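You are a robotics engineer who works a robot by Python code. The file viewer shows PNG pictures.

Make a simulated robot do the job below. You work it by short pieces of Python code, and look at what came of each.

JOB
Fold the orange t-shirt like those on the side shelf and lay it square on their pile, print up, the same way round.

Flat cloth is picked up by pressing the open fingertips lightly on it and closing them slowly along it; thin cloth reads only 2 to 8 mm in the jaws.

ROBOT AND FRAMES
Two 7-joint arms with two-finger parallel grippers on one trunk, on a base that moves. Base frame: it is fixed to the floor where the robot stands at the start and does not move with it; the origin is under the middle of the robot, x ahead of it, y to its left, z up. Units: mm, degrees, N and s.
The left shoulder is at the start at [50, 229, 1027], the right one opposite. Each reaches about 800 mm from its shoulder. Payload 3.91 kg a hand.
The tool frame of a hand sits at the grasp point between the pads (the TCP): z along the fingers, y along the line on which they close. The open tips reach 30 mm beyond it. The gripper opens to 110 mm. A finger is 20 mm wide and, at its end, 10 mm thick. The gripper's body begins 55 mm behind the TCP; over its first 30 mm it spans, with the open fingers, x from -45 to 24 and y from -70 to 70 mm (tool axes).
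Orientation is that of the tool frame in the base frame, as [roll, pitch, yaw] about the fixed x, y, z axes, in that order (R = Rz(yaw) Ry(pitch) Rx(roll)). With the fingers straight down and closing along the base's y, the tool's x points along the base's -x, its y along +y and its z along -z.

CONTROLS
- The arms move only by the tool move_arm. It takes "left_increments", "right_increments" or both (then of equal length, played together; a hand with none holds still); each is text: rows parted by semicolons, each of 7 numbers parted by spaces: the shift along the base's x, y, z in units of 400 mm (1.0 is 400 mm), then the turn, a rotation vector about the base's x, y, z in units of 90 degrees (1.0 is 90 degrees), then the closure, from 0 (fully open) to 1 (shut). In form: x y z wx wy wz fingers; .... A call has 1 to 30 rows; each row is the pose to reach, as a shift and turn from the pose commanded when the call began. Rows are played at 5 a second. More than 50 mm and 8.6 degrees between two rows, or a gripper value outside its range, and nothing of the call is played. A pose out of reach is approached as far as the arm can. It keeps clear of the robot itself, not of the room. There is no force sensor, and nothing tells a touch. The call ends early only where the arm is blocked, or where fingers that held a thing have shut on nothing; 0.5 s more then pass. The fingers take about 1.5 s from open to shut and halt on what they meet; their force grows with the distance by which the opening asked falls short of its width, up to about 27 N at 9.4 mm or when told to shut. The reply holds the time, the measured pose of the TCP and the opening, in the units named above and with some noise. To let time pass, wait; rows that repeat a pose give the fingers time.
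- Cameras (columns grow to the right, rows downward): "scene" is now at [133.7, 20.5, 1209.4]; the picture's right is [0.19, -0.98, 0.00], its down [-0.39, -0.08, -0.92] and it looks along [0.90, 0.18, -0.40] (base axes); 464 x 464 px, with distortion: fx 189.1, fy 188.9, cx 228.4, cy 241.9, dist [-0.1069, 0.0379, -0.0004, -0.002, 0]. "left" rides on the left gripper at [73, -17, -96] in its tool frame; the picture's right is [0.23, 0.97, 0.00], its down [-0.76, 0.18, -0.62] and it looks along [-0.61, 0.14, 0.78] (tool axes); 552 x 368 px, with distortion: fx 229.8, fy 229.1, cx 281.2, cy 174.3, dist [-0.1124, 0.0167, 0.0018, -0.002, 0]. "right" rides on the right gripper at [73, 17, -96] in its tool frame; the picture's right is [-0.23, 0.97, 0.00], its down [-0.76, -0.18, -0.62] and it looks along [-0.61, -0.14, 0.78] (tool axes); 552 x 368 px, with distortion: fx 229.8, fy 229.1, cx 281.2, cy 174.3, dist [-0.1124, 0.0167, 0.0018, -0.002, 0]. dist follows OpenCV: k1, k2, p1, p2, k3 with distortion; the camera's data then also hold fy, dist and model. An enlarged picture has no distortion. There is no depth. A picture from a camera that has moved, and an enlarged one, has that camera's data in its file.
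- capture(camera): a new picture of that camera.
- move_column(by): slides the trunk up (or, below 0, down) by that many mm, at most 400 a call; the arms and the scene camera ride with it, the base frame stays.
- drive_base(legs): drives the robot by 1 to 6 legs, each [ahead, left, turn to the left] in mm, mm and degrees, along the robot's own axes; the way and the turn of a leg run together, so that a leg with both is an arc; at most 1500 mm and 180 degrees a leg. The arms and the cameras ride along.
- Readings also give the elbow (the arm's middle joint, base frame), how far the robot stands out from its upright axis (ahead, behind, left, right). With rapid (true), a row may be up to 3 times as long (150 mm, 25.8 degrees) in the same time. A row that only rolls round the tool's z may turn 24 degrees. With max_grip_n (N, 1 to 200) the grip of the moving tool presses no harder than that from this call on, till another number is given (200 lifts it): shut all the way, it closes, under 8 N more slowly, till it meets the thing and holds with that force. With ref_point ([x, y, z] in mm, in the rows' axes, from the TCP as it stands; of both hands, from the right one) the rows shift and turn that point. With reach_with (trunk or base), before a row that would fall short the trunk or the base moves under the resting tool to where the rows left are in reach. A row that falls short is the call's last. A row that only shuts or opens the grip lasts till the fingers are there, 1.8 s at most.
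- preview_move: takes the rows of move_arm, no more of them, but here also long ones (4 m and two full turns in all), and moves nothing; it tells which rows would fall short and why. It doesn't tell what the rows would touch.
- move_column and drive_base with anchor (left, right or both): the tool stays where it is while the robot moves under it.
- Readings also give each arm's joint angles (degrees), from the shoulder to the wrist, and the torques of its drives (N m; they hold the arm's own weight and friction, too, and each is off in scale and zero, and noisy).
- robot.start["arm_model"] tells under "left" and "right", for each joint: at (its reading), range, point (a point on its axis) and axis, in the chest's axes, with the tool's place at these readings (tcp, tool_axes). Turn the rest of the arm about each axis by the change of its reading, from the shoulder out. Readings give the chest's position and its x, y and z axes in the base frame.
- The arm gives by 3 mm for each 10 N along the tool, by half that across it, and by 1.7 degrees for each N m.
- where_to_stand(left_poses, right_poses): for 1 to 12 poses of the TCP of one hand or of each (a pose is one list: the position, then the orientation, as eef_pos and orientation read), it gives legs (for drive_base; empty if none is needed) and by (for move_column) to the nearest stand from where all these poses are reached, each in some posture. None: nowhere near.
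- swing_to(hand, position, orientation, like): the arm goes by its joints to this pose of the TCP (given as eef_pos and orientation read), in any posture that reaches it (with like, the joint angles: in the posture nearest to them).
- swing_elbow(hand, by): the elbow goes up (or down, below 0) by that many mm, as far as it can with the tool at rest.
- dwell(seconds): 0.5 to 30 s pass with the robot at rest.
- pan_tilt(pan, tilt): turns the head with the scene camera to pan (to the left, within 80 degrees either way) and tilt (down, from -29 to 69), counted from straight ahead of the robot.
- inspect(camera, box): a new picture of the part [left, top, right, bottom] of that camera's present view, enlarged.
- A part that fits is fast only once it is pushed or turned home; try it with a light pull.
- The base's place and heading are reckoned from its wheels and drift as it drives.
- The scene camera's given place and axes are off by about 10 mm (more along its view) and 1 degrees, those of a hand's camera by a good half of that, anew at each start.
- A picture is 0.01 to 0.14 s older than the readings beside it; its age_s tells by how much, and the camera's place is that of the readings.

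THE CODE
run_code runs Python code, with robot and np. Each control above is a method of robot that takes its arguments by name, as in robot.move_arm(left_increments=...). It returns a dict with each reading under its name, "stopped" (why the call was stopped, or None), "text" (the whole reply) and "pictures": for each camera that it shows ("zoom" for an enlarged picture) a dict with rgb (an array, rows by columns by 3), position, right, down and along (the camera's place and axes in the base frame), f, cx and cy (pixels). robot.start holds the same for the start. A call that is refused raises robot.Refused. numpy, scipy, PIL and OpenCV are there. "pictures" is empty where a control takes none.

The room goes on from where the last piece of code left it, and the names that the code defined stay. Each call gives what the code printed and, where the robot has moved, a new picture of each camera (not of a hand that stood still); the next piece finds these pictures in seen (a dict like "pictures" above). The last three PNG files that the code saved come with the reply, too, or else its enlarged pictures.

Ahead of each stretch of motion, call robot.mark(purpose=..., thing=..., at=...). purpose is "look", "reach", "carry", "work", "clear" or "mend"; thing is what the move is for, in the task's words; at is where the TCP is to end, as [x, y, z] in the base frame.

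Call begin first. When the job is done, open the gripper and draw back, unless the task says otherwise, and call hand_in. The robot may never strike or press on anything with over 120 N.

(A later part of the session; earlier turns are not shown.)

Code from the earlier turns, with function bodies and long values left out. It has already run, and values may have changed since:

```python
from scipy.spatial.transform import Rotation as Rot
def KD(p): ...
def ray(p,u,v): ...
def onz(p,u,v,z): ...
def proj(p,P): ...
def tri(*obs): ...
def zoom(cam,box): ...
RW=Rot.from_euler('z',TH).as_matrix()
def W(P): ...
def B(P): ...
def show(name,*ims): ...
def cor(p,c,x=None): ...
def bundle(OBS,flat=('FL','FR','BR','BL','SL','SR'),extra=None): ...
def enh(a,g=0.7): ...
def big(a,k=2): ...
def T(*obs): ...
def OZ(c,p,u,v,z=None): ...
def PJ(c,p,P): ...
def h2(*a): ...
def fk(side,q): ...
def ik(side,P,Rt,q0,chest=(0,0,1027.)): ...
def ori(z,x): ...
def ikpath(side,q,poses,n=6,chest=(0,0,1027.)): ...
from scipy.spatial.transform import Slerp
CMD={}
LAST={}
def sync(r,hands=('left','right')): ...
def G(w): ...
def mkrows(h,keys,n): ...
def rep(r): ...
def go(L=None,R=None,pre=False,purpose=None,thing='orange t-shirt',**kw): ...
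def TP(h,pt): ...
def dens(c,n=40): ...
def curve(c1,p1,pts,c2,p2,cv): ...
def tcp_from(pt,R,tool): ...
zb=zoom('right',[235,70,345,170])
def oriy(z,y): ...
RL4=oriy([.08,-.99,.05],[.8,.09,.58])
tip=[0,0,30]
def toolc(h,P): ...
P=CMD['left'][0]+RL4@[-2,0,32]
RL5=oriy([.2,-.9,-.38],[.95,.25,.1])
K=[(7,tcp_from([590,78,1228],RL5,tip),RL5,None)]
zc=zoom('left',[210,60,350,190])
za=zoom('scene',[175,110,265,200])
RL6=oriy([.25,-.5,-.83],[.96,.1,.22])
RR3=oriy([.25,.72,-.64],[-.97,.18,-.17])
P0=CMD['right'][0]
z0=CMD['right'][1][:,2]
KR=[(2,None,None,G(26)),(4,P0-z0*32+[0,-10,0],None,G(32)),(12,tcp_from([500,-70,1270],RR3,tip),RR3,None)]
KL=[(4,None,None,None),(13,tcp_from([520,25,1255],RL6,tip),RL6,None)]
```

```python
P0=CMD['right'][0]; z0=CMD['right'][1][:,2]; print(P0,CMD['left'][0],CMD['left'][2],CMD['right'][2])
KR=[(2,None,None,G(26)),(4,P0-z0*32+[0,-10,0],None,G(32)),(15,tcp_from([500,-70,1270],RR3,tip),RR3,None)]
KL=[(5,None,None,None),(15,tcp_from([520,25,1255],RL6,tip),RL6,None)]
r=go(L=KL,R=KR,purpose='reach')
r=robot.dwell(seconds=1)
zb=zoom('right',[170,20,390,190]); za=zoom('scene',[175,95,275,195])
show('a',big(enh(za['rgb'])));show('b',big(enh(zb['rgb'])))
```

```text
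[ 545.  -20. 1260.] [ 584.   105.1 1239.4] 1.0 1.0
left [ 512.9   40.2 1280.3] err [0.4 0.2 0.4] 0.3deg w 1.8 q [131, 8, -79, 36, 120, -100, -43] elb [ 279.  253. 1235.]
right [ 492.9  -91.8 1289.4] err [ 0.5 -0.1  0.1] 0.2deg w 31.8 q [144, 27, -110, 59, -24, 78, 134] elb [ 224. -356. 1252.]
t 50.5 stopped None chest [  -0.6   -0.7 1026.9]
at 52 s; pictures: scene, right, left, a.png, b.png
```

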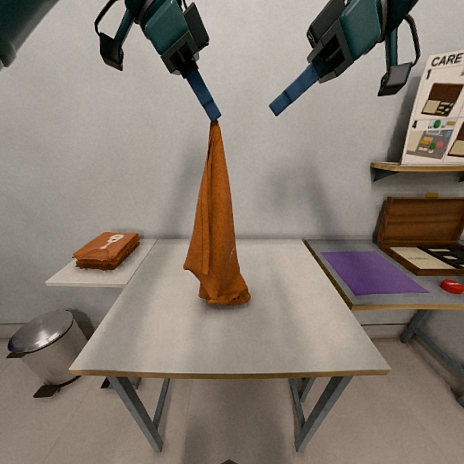

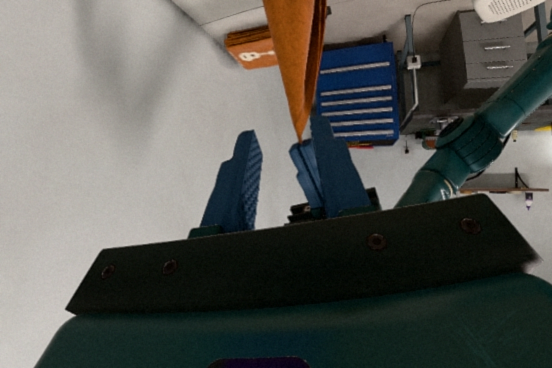

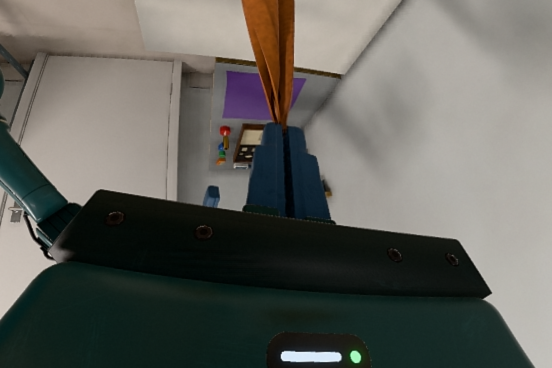

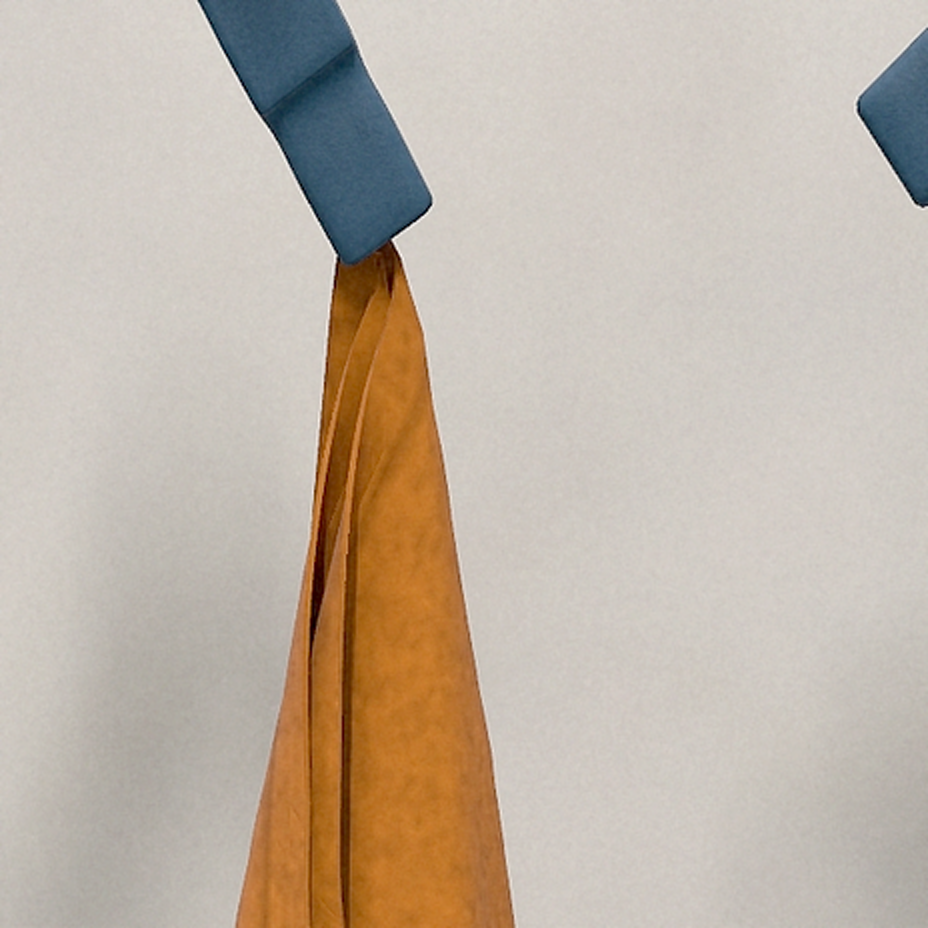

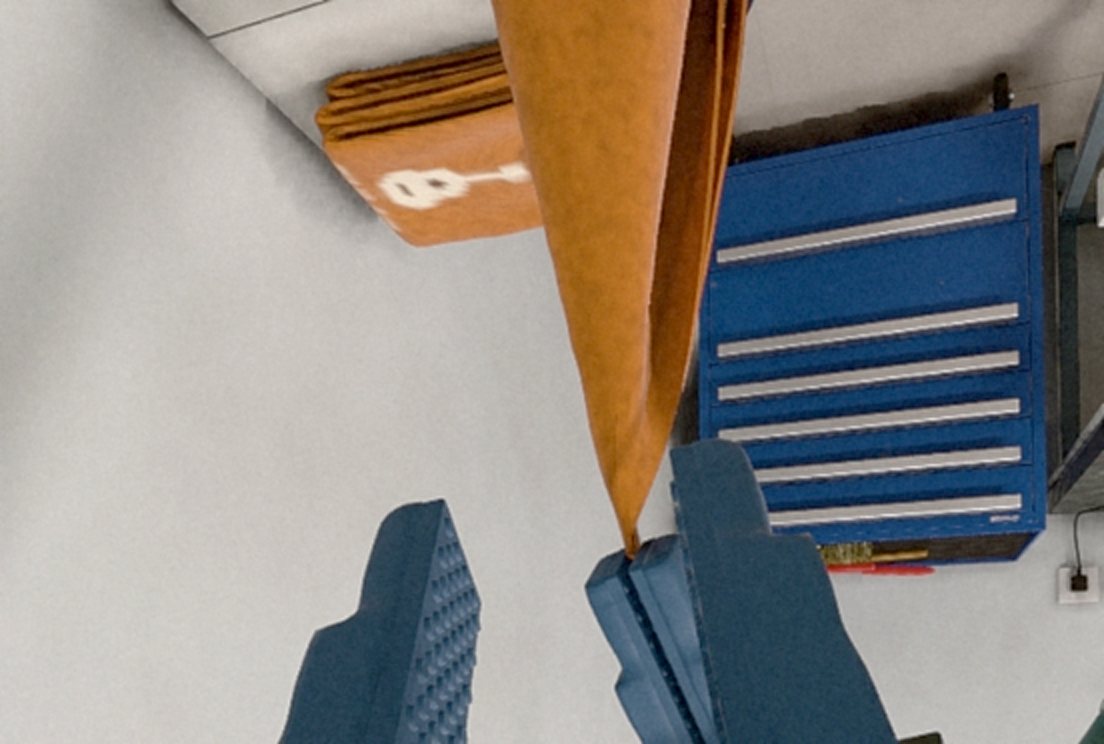

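```python
tl=[[sx*10,sy*1,30] for sy in(-1,) for sx in(1,-1)]; tr=[[sx*10,16,30] for sx in(1,-1)]
print('L tip pred',2*PJ('scene',za,TP('left',tl)),'seen (345,265),(432,203) outer face')
print('R tip pred',2*PJ('scene',za,TP('right',tr)),'seen (922,207),(858,105)')
print('R tips in R cam',2*PJ('right',zb,TP('right',[[10,16,30],[10,-16,30]])),'seen (672,450),(443,500)')
print('L tip in R cam',2*PJ('right',zb,TP('left',[[10,0,30],[-10,0,30]])),'seen (630,555)')
X,e=T(('scene',za,*h2(380,330)),('right',zb,*h2(630,470)));print(X,e,toolc('right',X),toolc('left',X))
qR=LAST['right_joint angles']
ikpath('right',qR,[([512,8,1254],RR3),([520,-140,1260],oriy([.45,.5,-.74],[-.9,0,-.4])),([680,-140,1220],oriy([.78,.3,-.55],[-.6,0,-.8])),([400,-140,850],oriy([.35,.5,-.8],[-.9,0,-.4]))],n=8)
print('B',T(('scene',seen['scene'],184,266),('left',seen['left'],240,0)))
```

```text
L tip pred [[344.9 276. ]
 [428.1 215.2]] seen (345,265),(432,203) outer face
R tip pred [[916.6 193.5]
 [852.3  91.4]] seen (922,207),(858,105)
R tips in R cam [[667.4 448.3]
 [451.7 496.2]] seen (672,450),(443,500)
L tip in R cam [[627.2 526.4]
 [610.8 555.9]] seen (630,555)
[ 517.4   26.2 1239. ] [1.6, 1.6] [-41.    6.7 123.9] [ 9.2 -6.5 42.4]
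right [ 512    8 1254] [ 139.   17. -109.   59.  -24.   67.  138.] 0.2 elbow [ 251. -302. 1252.]
right [ 520 -140 1260] [ 142.   32. -106.   65.  -46.   78.  123.] 0.3 elbow [ 222. -375. 1241.]
right [ 680 -140 1220] [ 128.   21. -104.   51.  -73.   56.  114.] 0.0 elbow [ 287. -324. 1204.]
right [ 400 -140  850] [  80.   65.  -85.  132. -104.   53.  153.] 0.3 elbow [ 196. -502. 1003.]
B (array([ 469.4,   41.4, 1036.1]), [72.0, 72.0])
at 52 s; pictures: none, as the robot has not moved
```

```python
RR4=oriy([.22,.8,-.56],[-.97,.18,-.12])
KR=[(5,tcp_from([511,3,1250],RR4,tip),RR4,None),(9,tcp_from([517,29,1233],RR4,tip),RR4,None)]
r=go(R=KR,purpose='reach')
zb=zoom('right',[200,60,370,190]); za=zoom('scene',[190,95,250,155])
show('a',big(enh(za['rgb'])),big(enh(zb['rgb'])))
```

```text
left [ 512.9   39.8 1280.3] err [ 0.4 -0.2  0.4] 0.3deg w 1.8 q [131, 8, -79, 36, 120, -100, -43] elb [ 279.  254. 1234.]
right [ 510.7    4.8 1249.7] err [ 0.3 -0.2 -0.1] 0.2deg w 31.8 q [137, 21, -107, 64, -22, 62, 138] elb [ 255. -325. 1240.]
t 54.2 stopped None chest [  -0.6   -1.  1026.9]
at 54 s; pictures: scene, right
```

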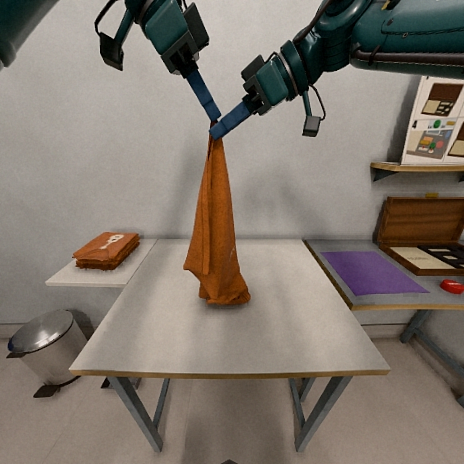

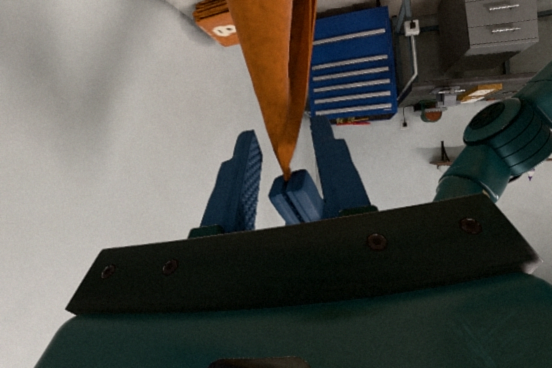

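View /workdir/runs/start0/a.png

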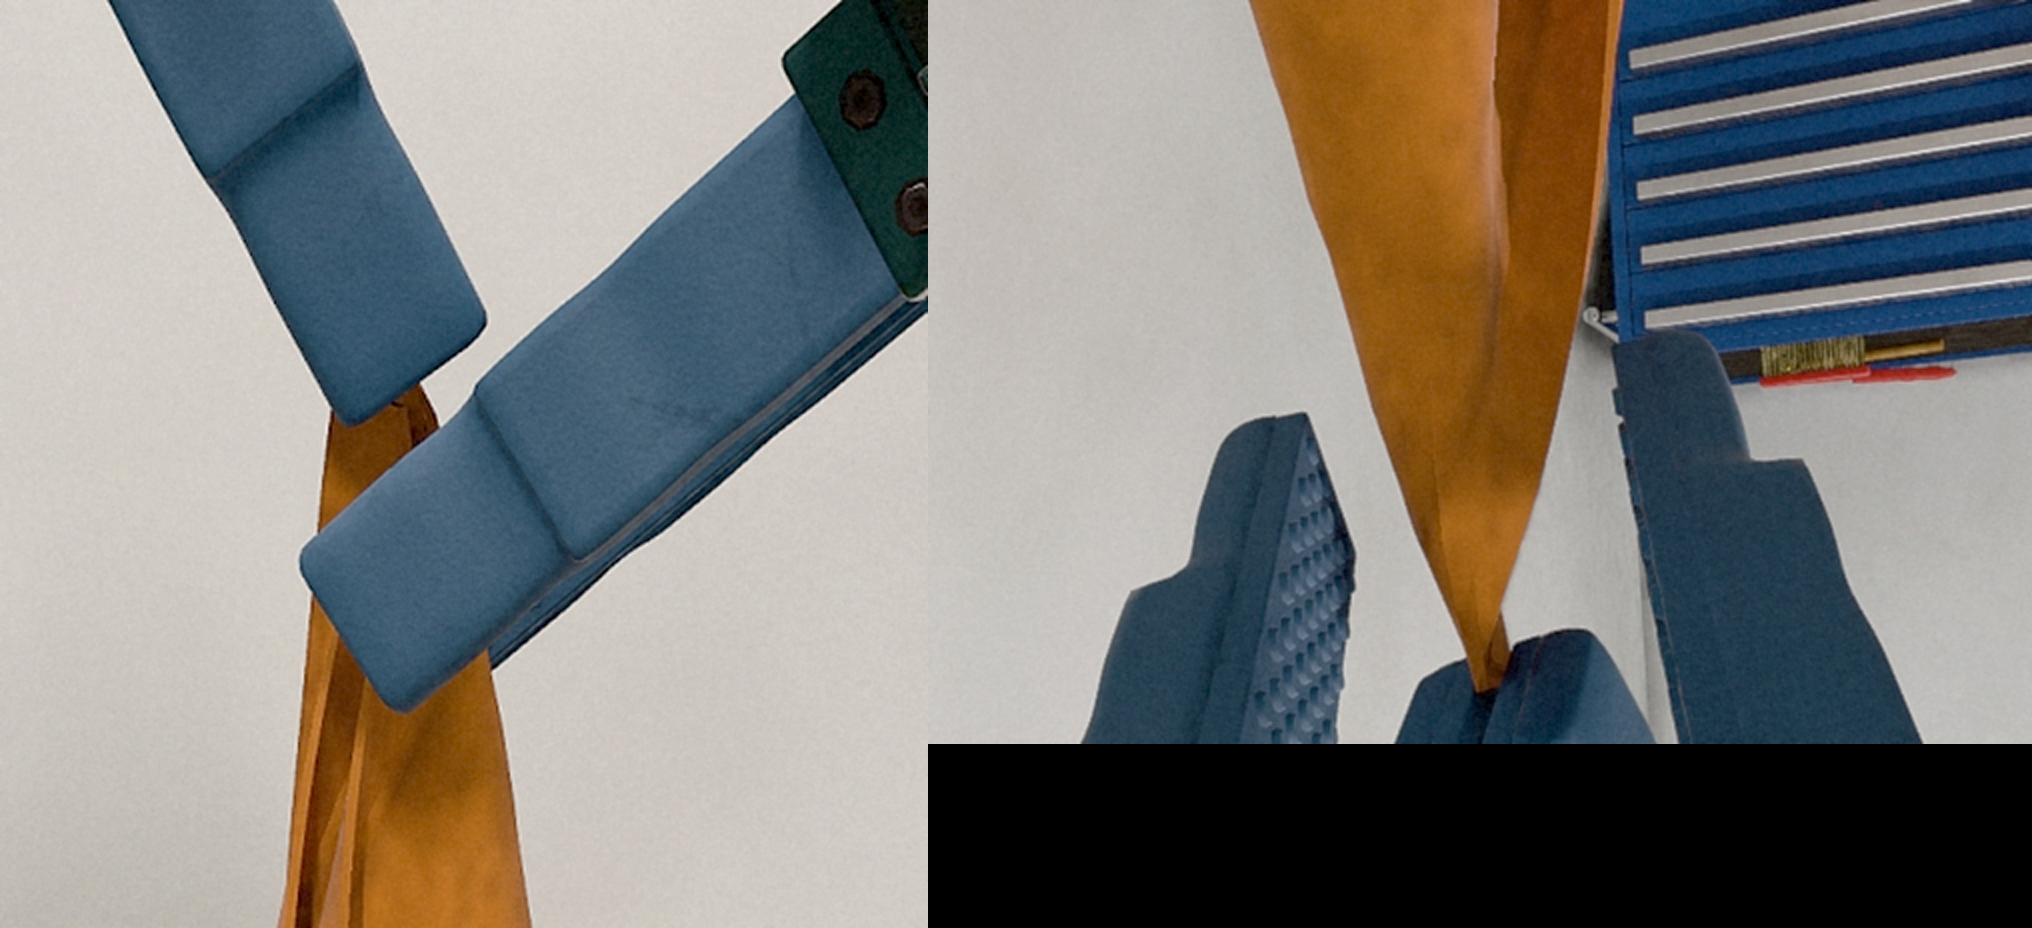

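```python
r=go(R=[(1,None,None,1.)],purpose='reach')
za=zoom('scene',[165,210,265,310]); show('a',big(enh(za['rgb'])))
o,d=ray(cor(seen['scene'],'scene'),184,266);o=W(o);d=d@RW
for x in(440,470,500,530,560):
    P=o+d*(x-o[0])/d[0];print(P,np.linalg.norm(P-[520,25,1255]))
```

```text
left [ 512.1   39.9 1280.4] err [-0.4 -0.1  0.5] 0.4deg w 1.8 q [131, 8, -79, 36, 120, -100, -43] elb [ 279.  253. 1235.]
right [ 512.7    4.3 1250. ] err [ 2.3 -0.7  0.2] 0.1deg w 3.8 q [137, 21, -107, 63, -22, 62, 138] elb [ 257. -324. 1239.]
t 55.3 stopped None chest [  -0.6   -1.  1026.9]
[440.   92.7 993. ] 282.2010369508551
[470.  101.4 971.5] 297.8498624549099
[500.  110.1 950. ] 317.2800807196692
[530.  118.8 928.5] 339.8437176517334
[560.  127.5 907. ] 364.9600649139884
at 56 s; pictures: scene, right, a.png
```

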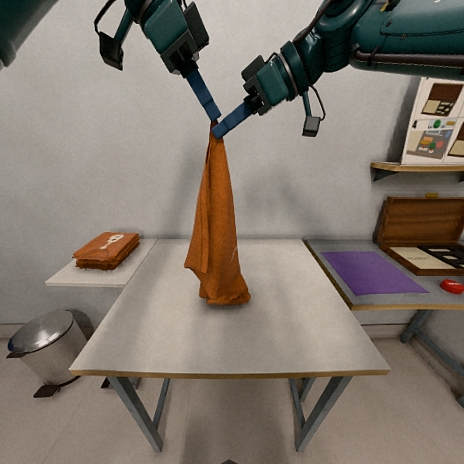

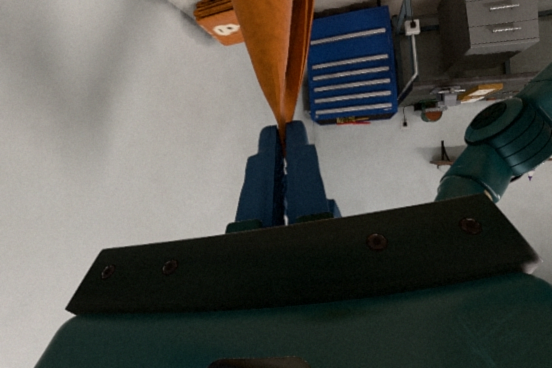

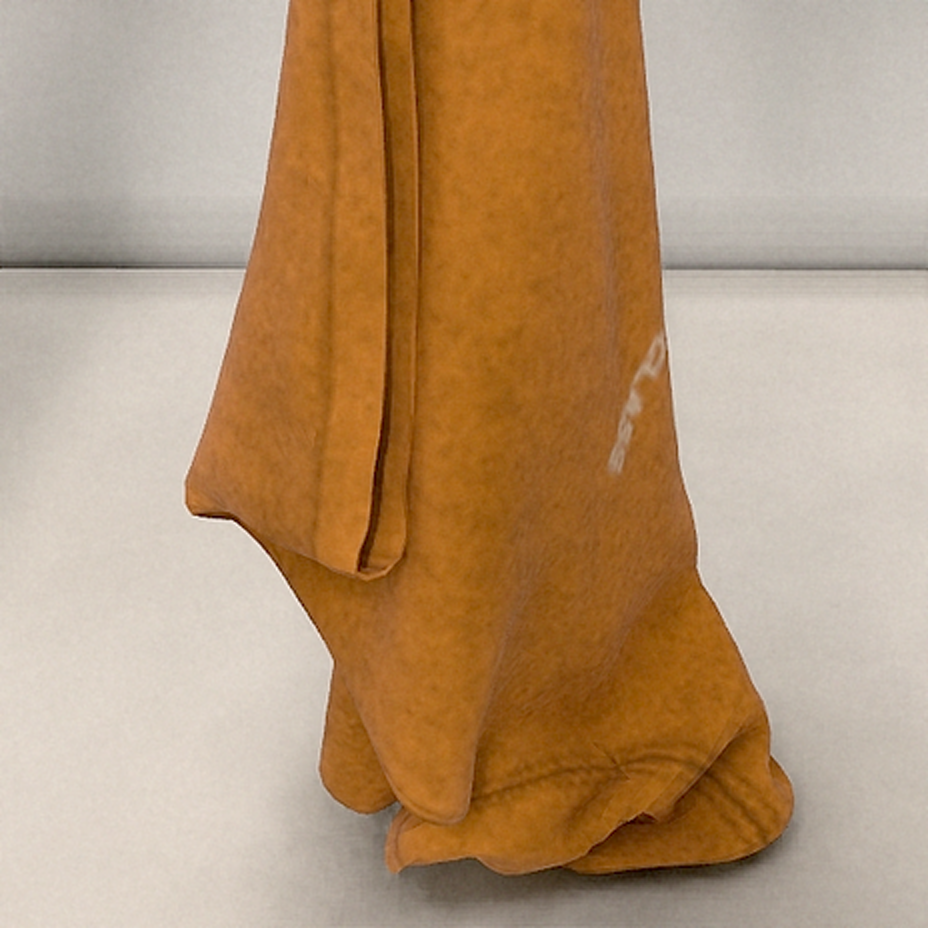

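```python
P0=CMD['left'][0]; z0=CMD['left'][1][:,2]
RL7=ori([.62,-.7,-.35],[0,0,-1])
RR5=Rot.from_euler('z',-50,degrees=True).as_matrix()@RR4
KL=[(2,None,None,G(24)),(4,P0-z0*30+[0,15,0],None,G(30)),(9,[470,150,1220],Slerp([0,1],Rot.from_matrix([RL6,RL7]))(.5).as_matrix(),G(40)),(16,tcp_from([440,130,1085],RL7,tip),RL7,None)]
KR=[(5,None,None,None),(16,tcp_from([570,0,1285],RR5,tip),RR5,None)]
go(L=KL,R=KR,pre=True)
r=go(L=KL,R=KR,purpose='reach')
r=robot.dwell(seconds=1.5)
za=zoom('scene',[165,190,275,300]); zc=zoom('left',[170,10,390,190])
show('a',big(enh(za['rgb'])));show('b',big(enh(zc['rgb'])))
```

```text
left max step (30, np.float64(6.5))
right max step (8, np.float64(6.5))
right hand would fall short: row 16 (row 16: joint 3, 7 at its end (1 is at the shoulder); short by 3.0 mm and 4.0 degrees; another posture of the arm reaches the last pose; with reach_with the robot looks for a place from which the rows are in reach)
left [ 421.2  150.8 1095.5] err [-0.2 -0.2 -0. ] 0.2deg w 40.8 q [112, 74, -83, 130, 96, -39, 17] elb [ 144.  521. 1068.]
right [ 546.4  -10.9 1299.3] err [-0.9 -0.6 -2.5] 4.2deg w 3.6 q [163, 1, -147, 63, -11, 47, 172] elb [ 157. -225. 1319.]
t 61.0 stopped None chest [  -0.6   -0.9 1027.1]
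at 63 s; pictures: scene, right, left, a.png, b.png
```

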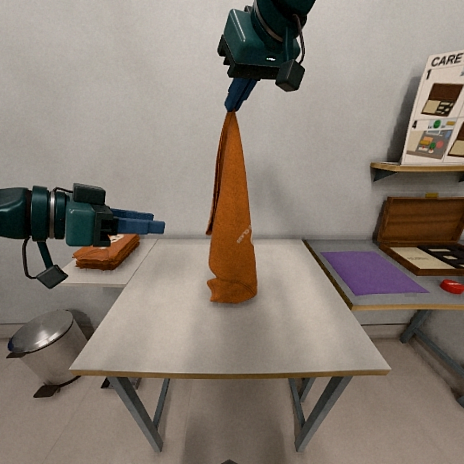

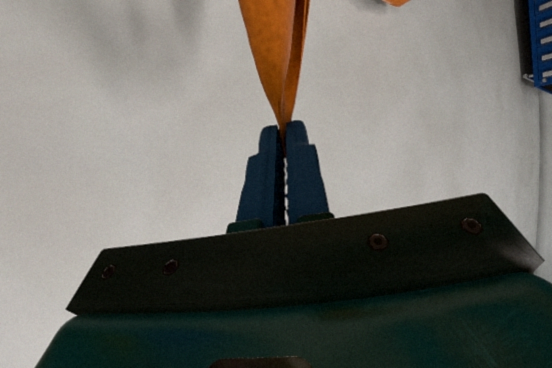

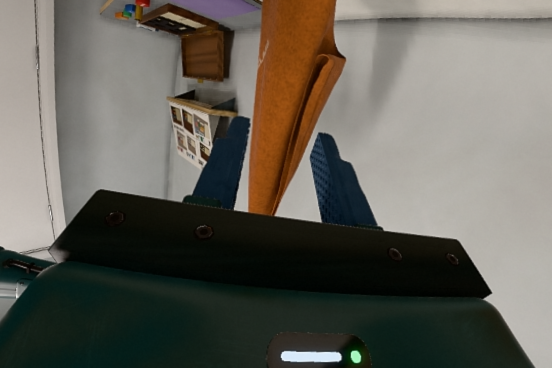

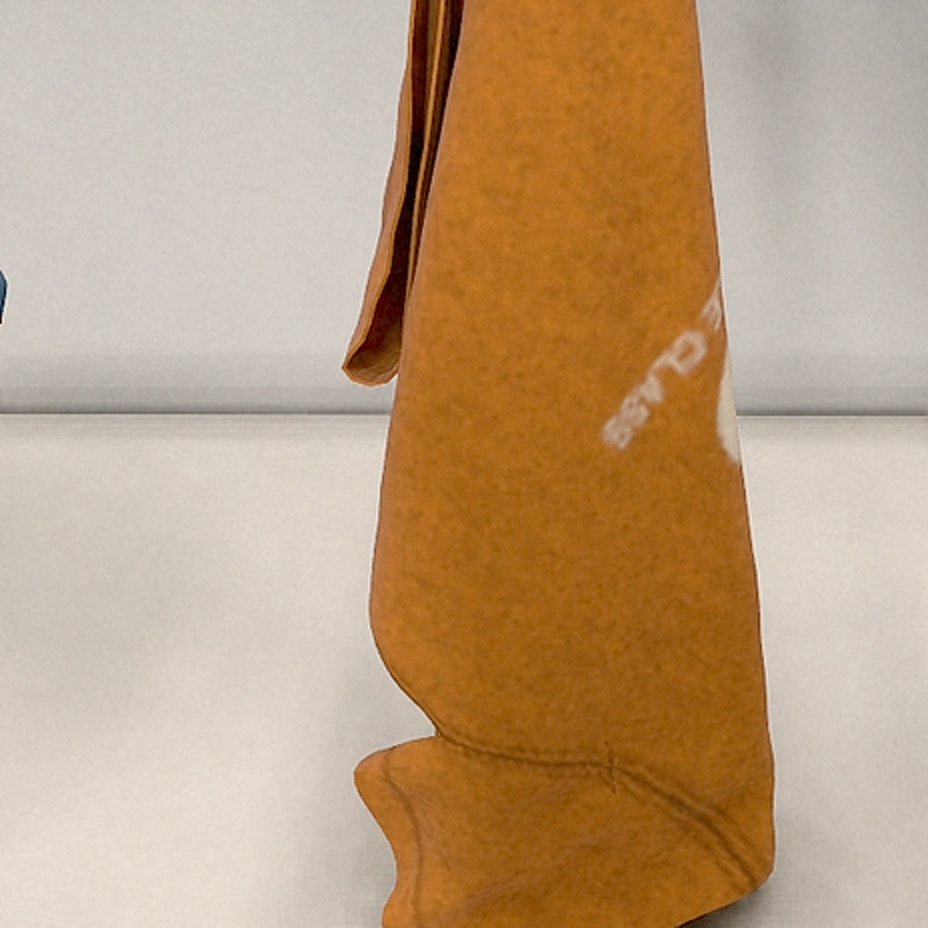

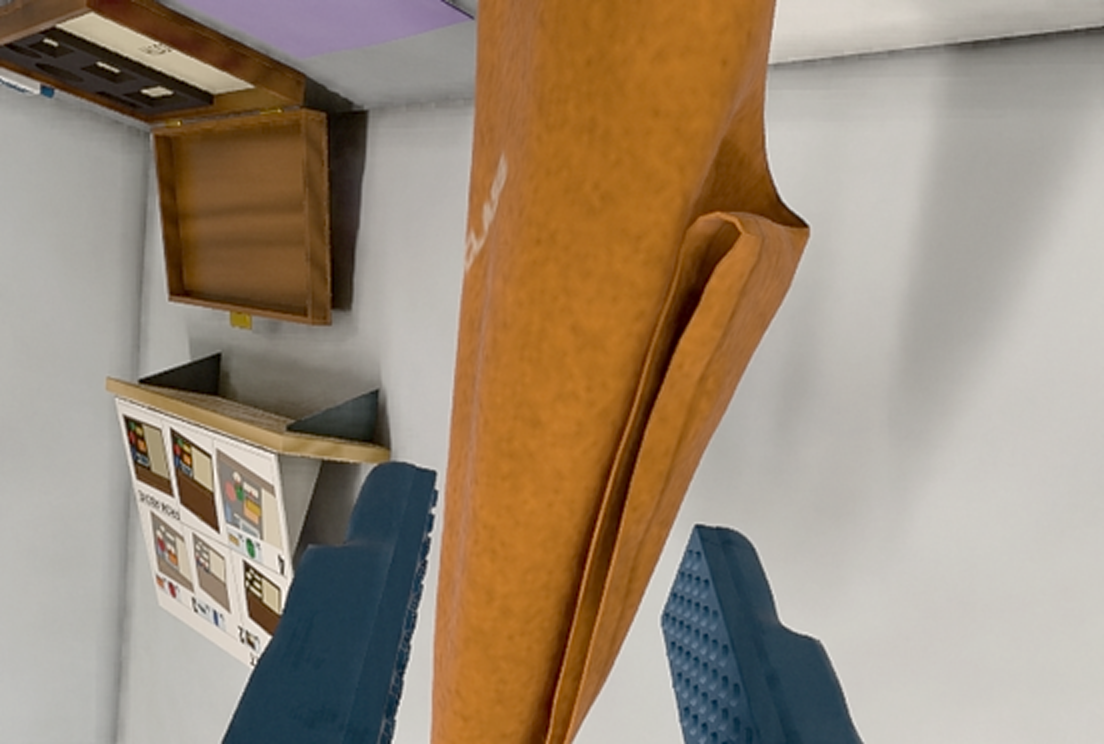

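```python
sync(LAST,('right',))
print(T(('scene',za,*h2(343,368)),('left',zc,*h2(752,232))))
print(T(('scene',za,*h2(375,385)),('left',zc,*h2(720,213))))
print('outer hem');curve('left',zc,[h2(*p) for p in [(715,275),(690,330),(660,395),(630,480)]],'scene',za,[h2(*p) for p in [(352,365),(385,305),(397,235),(408,170),(412,60),(418,0)]])
print('inner hem');curve('left',zc,[h2(*p) for p in [(685,240),(672,290),(650,360),(625,440)]],'scene',za,[h2(*p) for p in [(395,372),(402,340),(410,290),(418,220),(430,120),(442,0)]])
o,d=ray(cor(zc,'left'),*h2(808,228));o=W(o);d=d@RW
for y in(70,55,40,25): P=o+d*(y-o[1])/d[1]; print(P,2*PJ('scene',za,P))
```

```text
(array([ 576.8,   64.3, 1000.3]), [0.1, 0.1])
(array([572.6,  54. , 996.4]), [0.1, 0.1])
outer hem
(357.5, 137.5) [ 577.1   54.7 1013.2] [0.1, 0.1]
(345.0, 165.0) [ 578.8   48.7 1029.4] [0.4, 0.4]
(330.0, 197.5) [ 578.    44.  1051.4] [0.2, 0.2]
(315.0, 240.0) [ 576.9   40.4 1080.2] [0.4, 0.4]
inner hem
(342.5, 120.0) [ 568.6   46.3 1005.5] [0.0, 0.0]
(336.0, 145.0) [ 571.7   43.4 1019.5] [0.1, 0.1]
(325.0, 180.0) [ 573.7   39.8 1041.5] [0.3, 0.3]
(312.5, 220.0) [ 575.4   35.8 1068.3] [0.5, 0.5]
[598.2  70.  993.1] [[334.4 359.2]]
[622.8  55.  986.7] [[386.7 345.6]]
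[647.5  40.  980.2] [[434.5 333.2]]
[672.2  25.  973.8] [[478.3 321.8]]
at 63 s; pictures: none, as the robot has not moved
```

```python
RL8=ori([.92,-.37,.08],[0.05,.22,-.97]); aL=RL8[:,2]
Bc=np.array([574,49,1016.])+3*RL8[:,1]
K=[(9,tcp_from(Bc-22*aL,RL8,tip),RL8,G(28))]
go(L=K,pre=True)
r=go(L=K,purpose='reach')
za=zoom('scene',[175,200,235,260]); zc=zoom('left',[210,50,360,180])
show('a',big(enh(za['rgb'])));show('b',big(enh(zc['rgb'])))
```

```text
left max step (23, np.float64(5.4))
every row is in reach
left [ 527.3   70.7 1012.8] err [ 0.4 -0.4  0.3] 0.1deg w 27.8 q [79, 45, -84, 125, -11, -58, 76] elb [278. 433. 985.]
right [ 546.3  -10.7 1299.3] err [-0.2  0.2  0. ] 0.1deg w 3.6 q [163, 1, -147, 63, -11, 47, 172] elb [ 157. -225. 1319.]
t 65.3 stopped None chest [  -0.7   -0.9 1026.9]
at 66 s; pictures: scene, left, a.png, b.png
```

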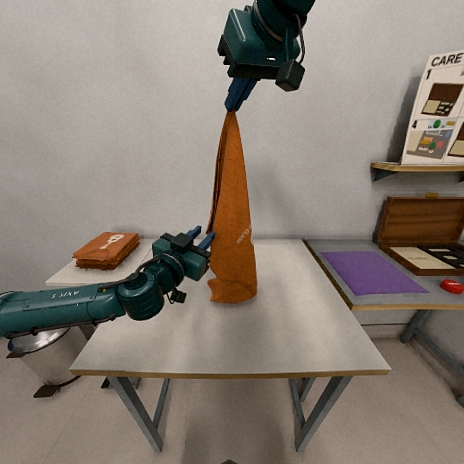

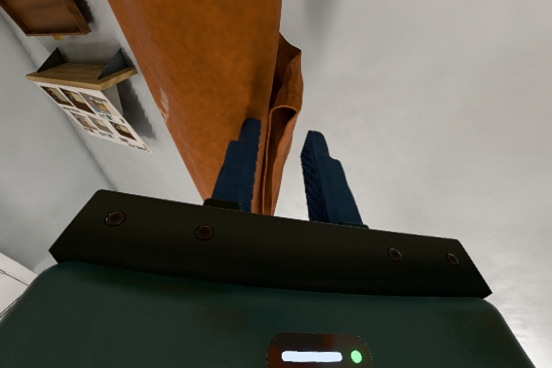

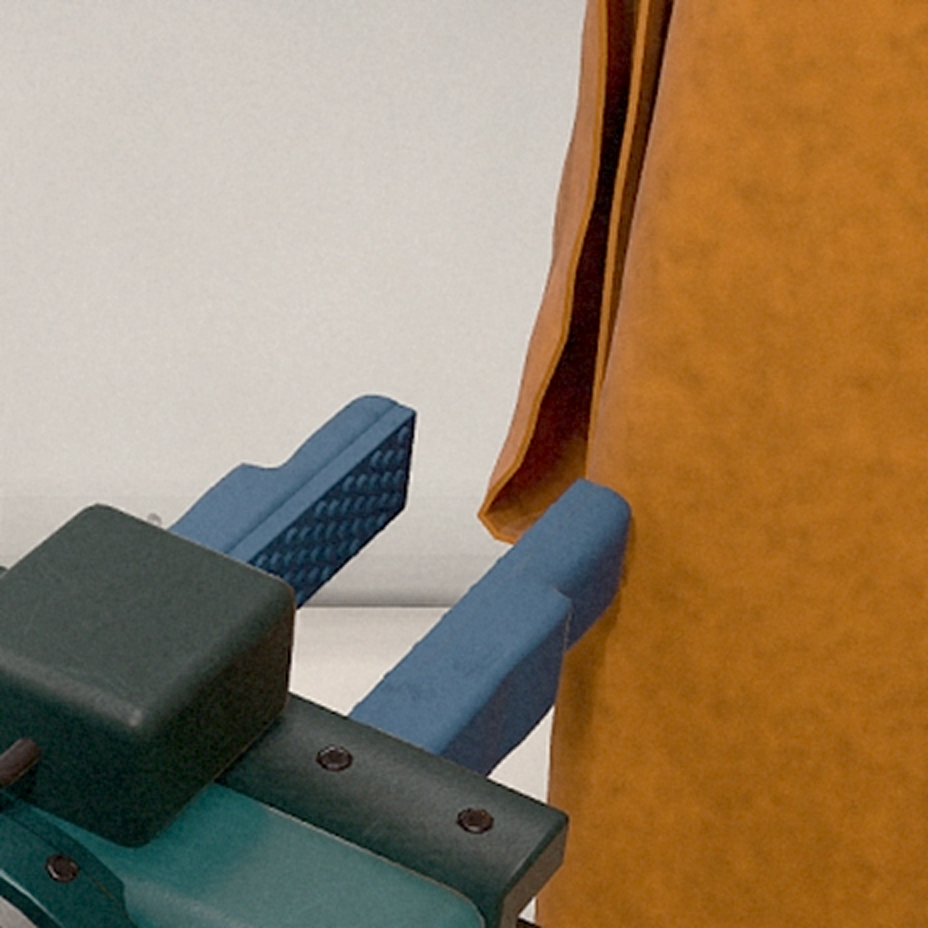

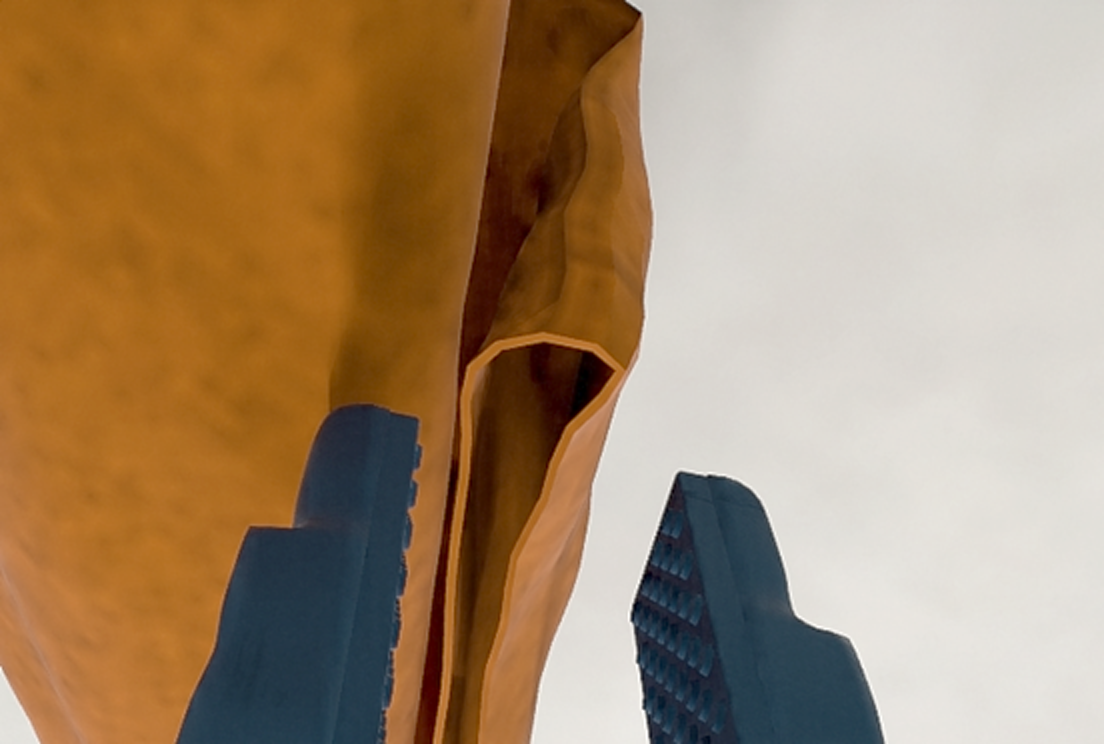

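```python
for a,b in [((480,515),(625,370)),((515,542),(545,335))]:
    X,e=T(('scene',za,*h2(*a)),('left',zc,*h2(*b))); print(X,e,toolc('left',X))
P=CMD['left'][0]
r=go(L=[(3,P+RL8@[2,-3,20],None,None),(6,P+RL8@[4,-4,47],None,None)],purpose='reach')
za=zoom('scene',[185,200,245,260]); zc=zoom('left',[210,50,360,180])
show('a',big(enh(za['rgb'])));show('b',big(enh(zc['rgb'])))
```

```text
[ 574.7   65.4 1003.4] [3.1, 3.1] [15.6  9.4 45. ]
[571.2  57.8 999.4] [1.6, 1.6] [17.6  0.4 44.3]
left [ 569.7   50.3 1011.6] err [ 0.1 -0.4  0.1] 0.1deg w 27.8 q [80, 39, -85, 115, -11, -54, 77] elb [300. 407. 987.]
right [ 546.3  -10.7 1299.2] err [-0.2  0.2 -0.1] 0.1deg w 3.6 q [163, 1, -147, 63, -11, 47, 172] elb [ 157. -225. 1319.]
t 67.2 stopped None chest [  -0.7   -0.9 1027. ]
at 68 s; pictures: scene, left, a.png, b.png
```

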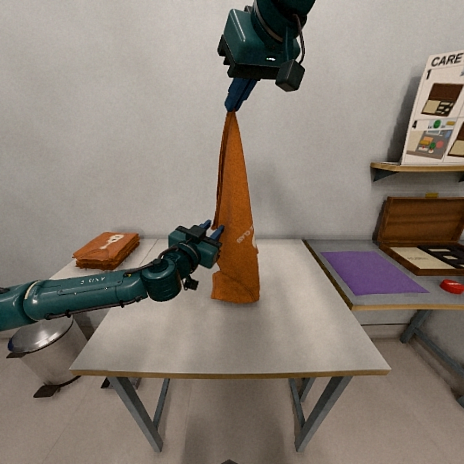

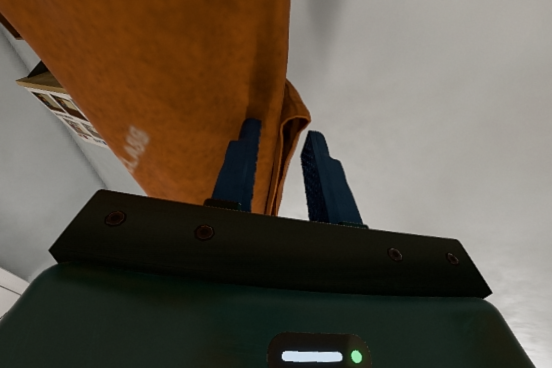

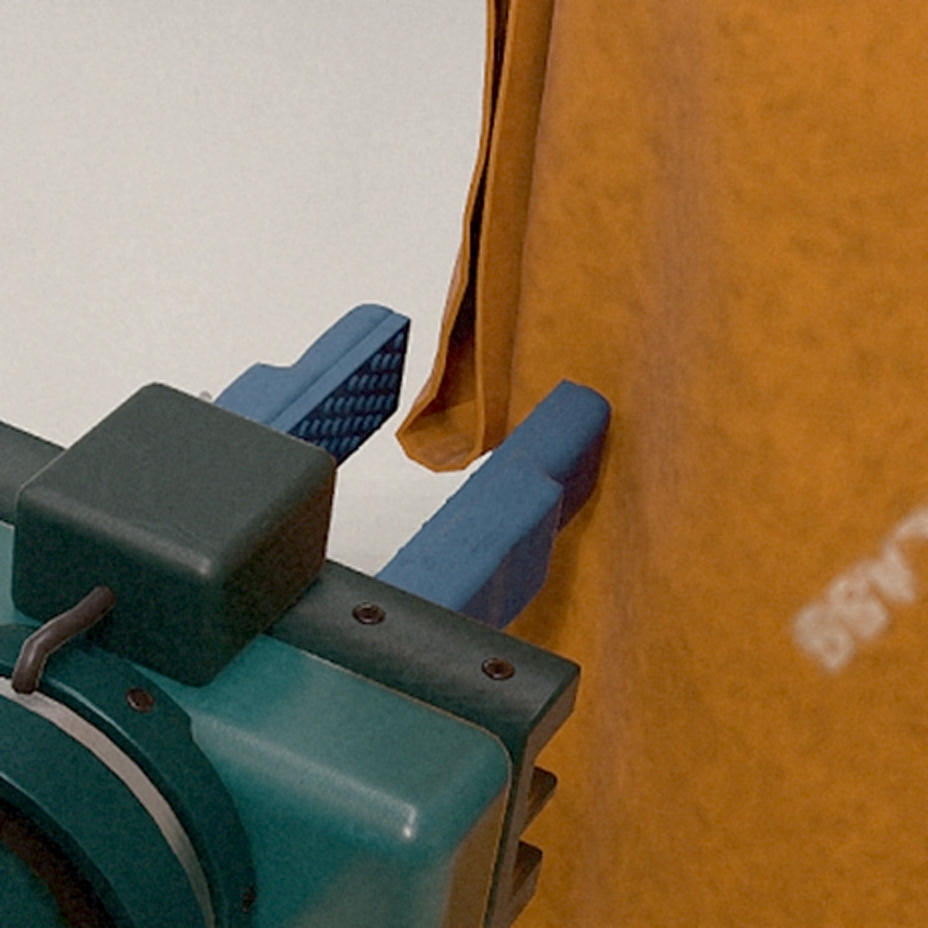

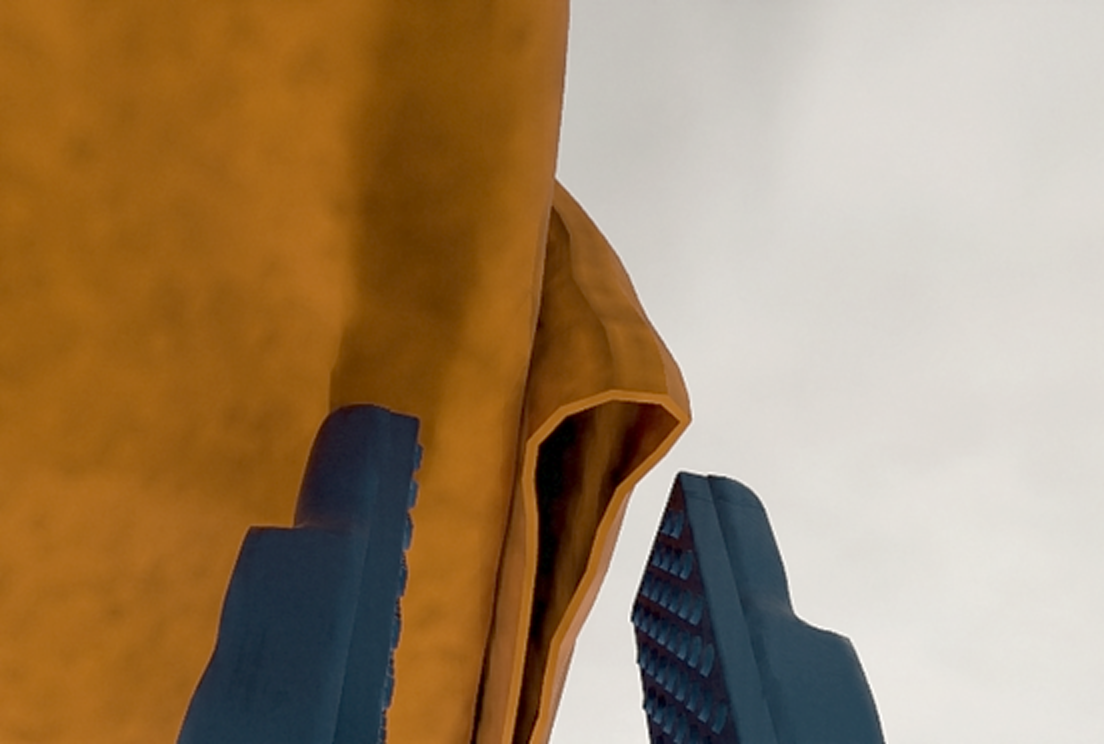

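```python
for a,b in [((397,435),(692,418)),((440,471),(612,392)),((483,452),(527,442))]:
    X,e=T(('scene',za,*h2(*a)),('left',zc,*h2(*b))); print(X,e,toolc('left',X))
def curve2(h,c1,p1,pts,c2,p2,cv):
    q1,q2=cor(p1,c1),cor(p2,c2); D=dens([h2(*p) for p in cv],12)
    for u,v in pts:
        best=min((tri((q1,u/2,v/2),(q2,*d)) for d in D),key=lambda t:t[1][0])
        print((u,v),W(best[0]),best[1],toolc(h,W(best[0])))
print('inner');curve2('left','left',zc,[(526,480),(528,560),(522,660)],'scene',za,[(483,452),(478,350),(475,250),(490,130)])
print('outer');curve2('left','left',zc,[(625,490),(590,570),(555,650)],'scene',za,[(397,435),(437,395),(450,320),(470,240),(485,130)])
print('lobe');curve2('left','left',zc,[(525,400),(512,500),(495,620)],'scene',za,[(505,450),(512,350),(525,220),(540,100)])
print(2*PJ('scene',za,TP('left',[[-10,14,30],[10,14,30],[-10,-14,30]])),'seen (410,318),(397,405),(565,380)')
print(2*PJ('left',zc,TP('left',[[10,14,30],[-10,14,30],[10,-14,30]])),'seen (678,472),(633,615),(418,417)')
```

```text
[ 609.7   55.9 1002.4] [2.8, 2.8] [16.2 16.9 34.1]
[604.4  47.8 997.9] [2.9, 2.9] [18.3  6.7 31.8]
[ 600.1   39.5 1003.7] [2.7, 2.7] [10.4 -1.1 31.4]
inner
(526, 480) [ 609.8   38.  1016.5] [0.0, 0.0] [-0.7  3.9 42. ]
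(528, 560) [ 610.1   38.1 1029.1] [0.1, 0.1] [-12.9   6.9  43.3]
(522, 660) [ 612.1   36.3 1049.1] [0.0, 0.0] [-32.3  10.5  47.4]
outer
(625, 490) [ 651.6   38.8 1043.4] [0.0, 0.0] [-20.1  25.1  82.5]
(590, 570) [ 637.4   37.7 1049.9] [0.2, 0.2] [-28.9  20.7  70.3]
(555, 650) [ 622.6   37.  1054.9] [0.6, 0.6] [-36.1  16.1  57.2]
lobe
(525, 400) [ 622.5   32.8 1012.9] [0.1, 0.1] [ 3.8  2.7 55.4]
(512, 500) [ 623.    30.7 1029.5] [0.1, 0.1] [-12.6   4.7  58. ]
(495, 620) [ 621.8   27.9 1051.3] [0.0, 0.0] [-34.5   6.7  59.6]
[[404.6 322.9]
 [390.3 417.6]
 [548.9 378.6]] seen (410,318),(397,405),(565,380)
[[633.  466.5]
 [588.9 607.6]
 [391.7 416.5]] seen (678,472),(633,615),(418,417)
at 68 s; pictures: none, as the robot has not moved
```

```python
P=CMD['left'][0]
r=go(L=[(3,P+RL8@[2,12,6],None,G(42)),(7,P+RL8@[4,34,10],None,None)],purpose='reach')
za=zoom('scene',[180,200,240,260]); zc=zoom('left',[210,50,360,180])
show('a',big(enh(za['rgb'])));show('b',big(enh(zc['rgb'])))
```

```text
left [ 591.6   79.1 1016. ] err [ 0.3  0.4 -0. ] 0.1deg w 42.0 q [80, 42, -84, 112, -10, -47, 78] elb [289. 421. 990.]
right [ 546.4  -10.7 1299.2] err [-0.1  0.2 -0.1] 0.1deg w 3.6 q [163, 1, -147, 63, -11, 47, 172] elb [ 157. -225. 1319.]
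t 69.8 stopped None chest [  -0.6   -0.9 1027. ]
at 71 s; pictures: scene, left, a.png, b.png
```

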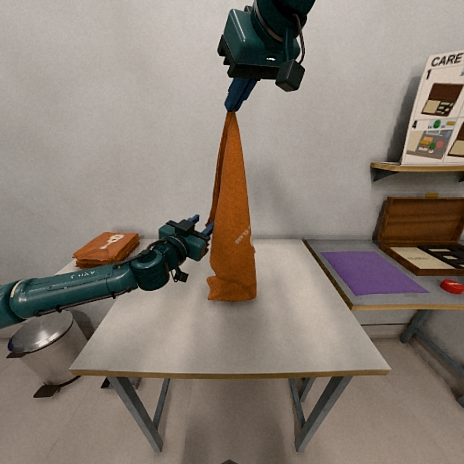

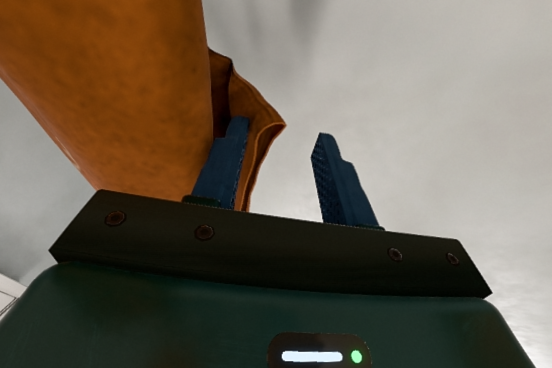

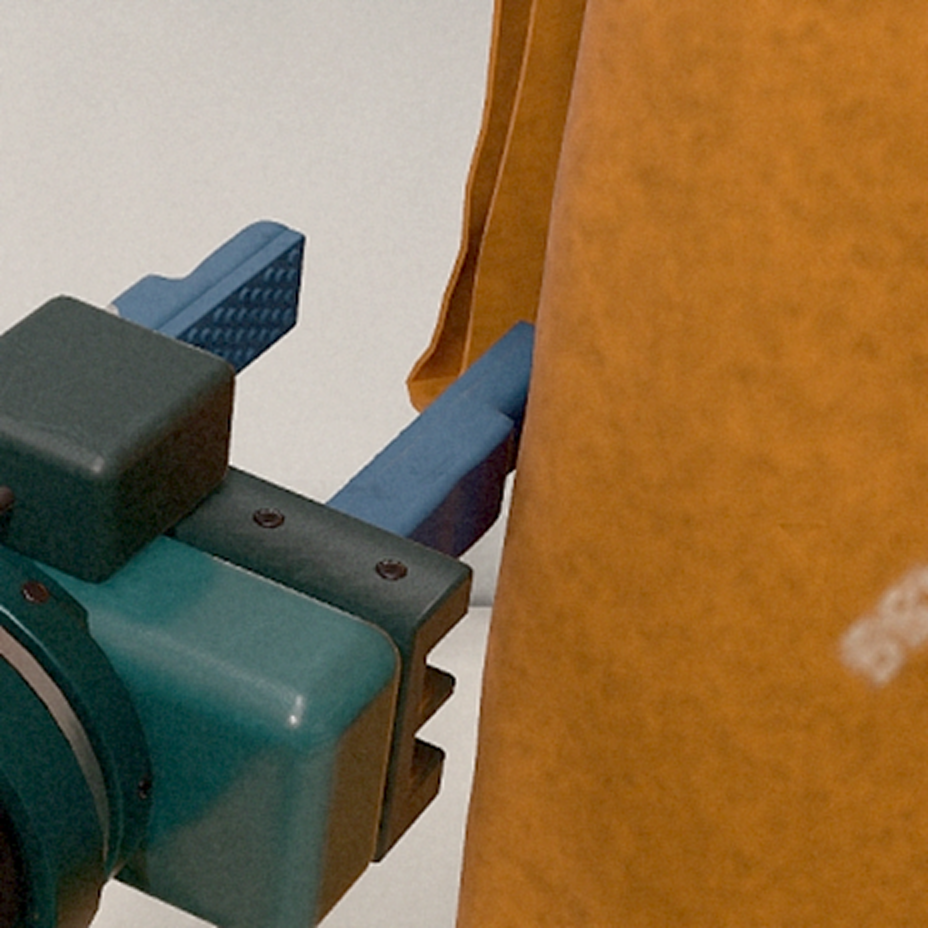

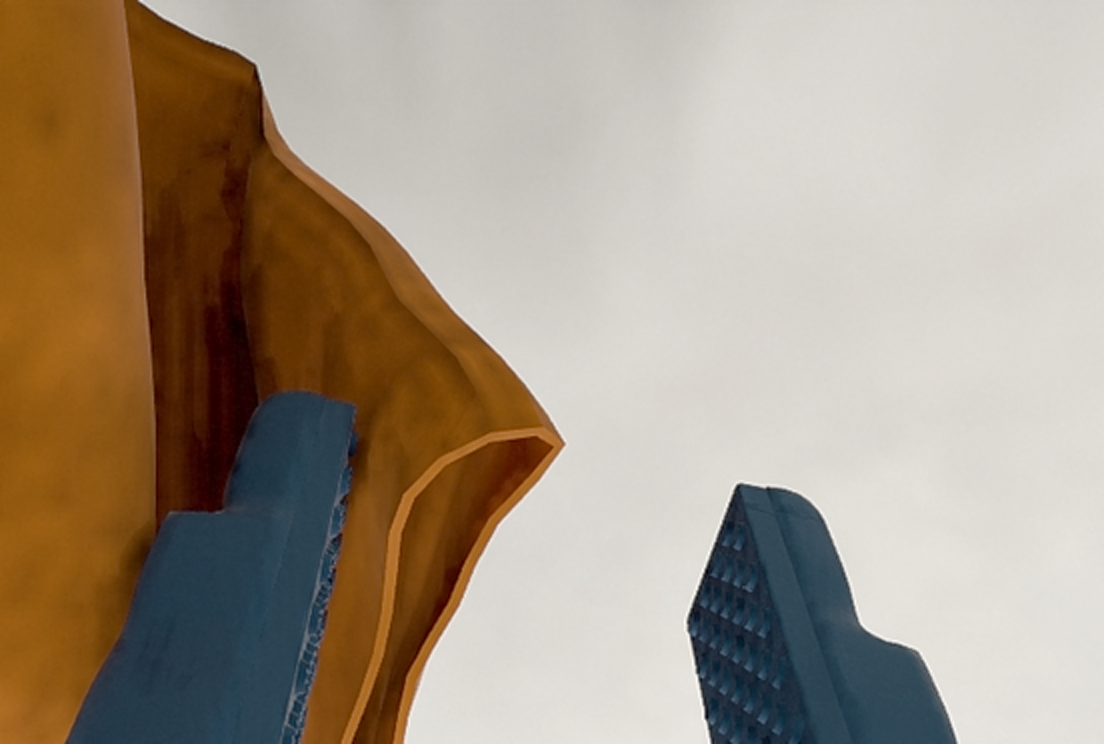

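```python
for a,b in [((406,382),(563,443)),((418,409),(490,435))]:
    X,e=T(('scene',za,*h2(*a)),('left',zc,*h2(*b))); print(X,e,toolc('left',X))
print('inner');curve2('left','left',zc,[(405,500),(388,580),(375,660)],'scene',za,[(465,375),(475,290),(495,190),(520,60)])
print(CMD['left'][0],CMD['left'][2])
```

```text
[ 623.1   70.4 1007.9] [4.0, 4.0] [11.2  1.2 31.7]
[ 616.1   66.  1004.9] [2.3, 2.3] [12.2 -5.9 26.7]
inner
(405, 500) [ 622.5   53.6 1021.8] [0.1, 0.1] [ -5.4 -11.2  38.5]
(388, 580) [ 620.3   51.2 1033.4] [0.0, 0.0] [-17.4 -11.6  38.3]
(375, 660) [ 620.4   47.8 1048.4] [0.0, 0.0] [-32.6 -11.2  40.9]
[ 591.3   78.6 1016. ] 0.6181818181818182
at 71 s; pictures: none, as the robot has not moved
```

```python
RL9=Rot.from_euler('z',-22,degrees=True).as_matrix()@RL8
ft=CMD['left'][0]+RL8@[4,-26,55]
ft1=CMD['left'][0]+RL8@[2,-22,36]
K=[(4,tcp_from(ft1,RL9,[0,-19,30]),RL9,G(38)),(7,tcp_from(ft,RL9,[0,-19,30]),RL9,None)]
r=go(L=K,purpose='reach')
za=zoom('scene',[180,200,240,260]); zc=zoom('left',[210,50,360,180])
show('a',big(enh(za['rgb'])));show('b',big(enh(zc['rgb'])))
```

```text
left [ 624.9   69.6 1013.2] err [0.1 0.1 0.6] 0.3deg w 39.0 q [78, 42, -78, 95, -16, -7, 84] elb [286. 423. 980.]
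right [ 546.3  -10.6 1299.1] err [-0.2  0.3 -0.2] 0.1deg w 3.6 q [163, 1, -147, 63, -11, 47, 172] elb [ 156. -225. 1318.]
t 72.9 stopped None chest [  -0.6   -0.9 1026.5]
at 73 s; pictures: scene, left, a.png, b.png
```

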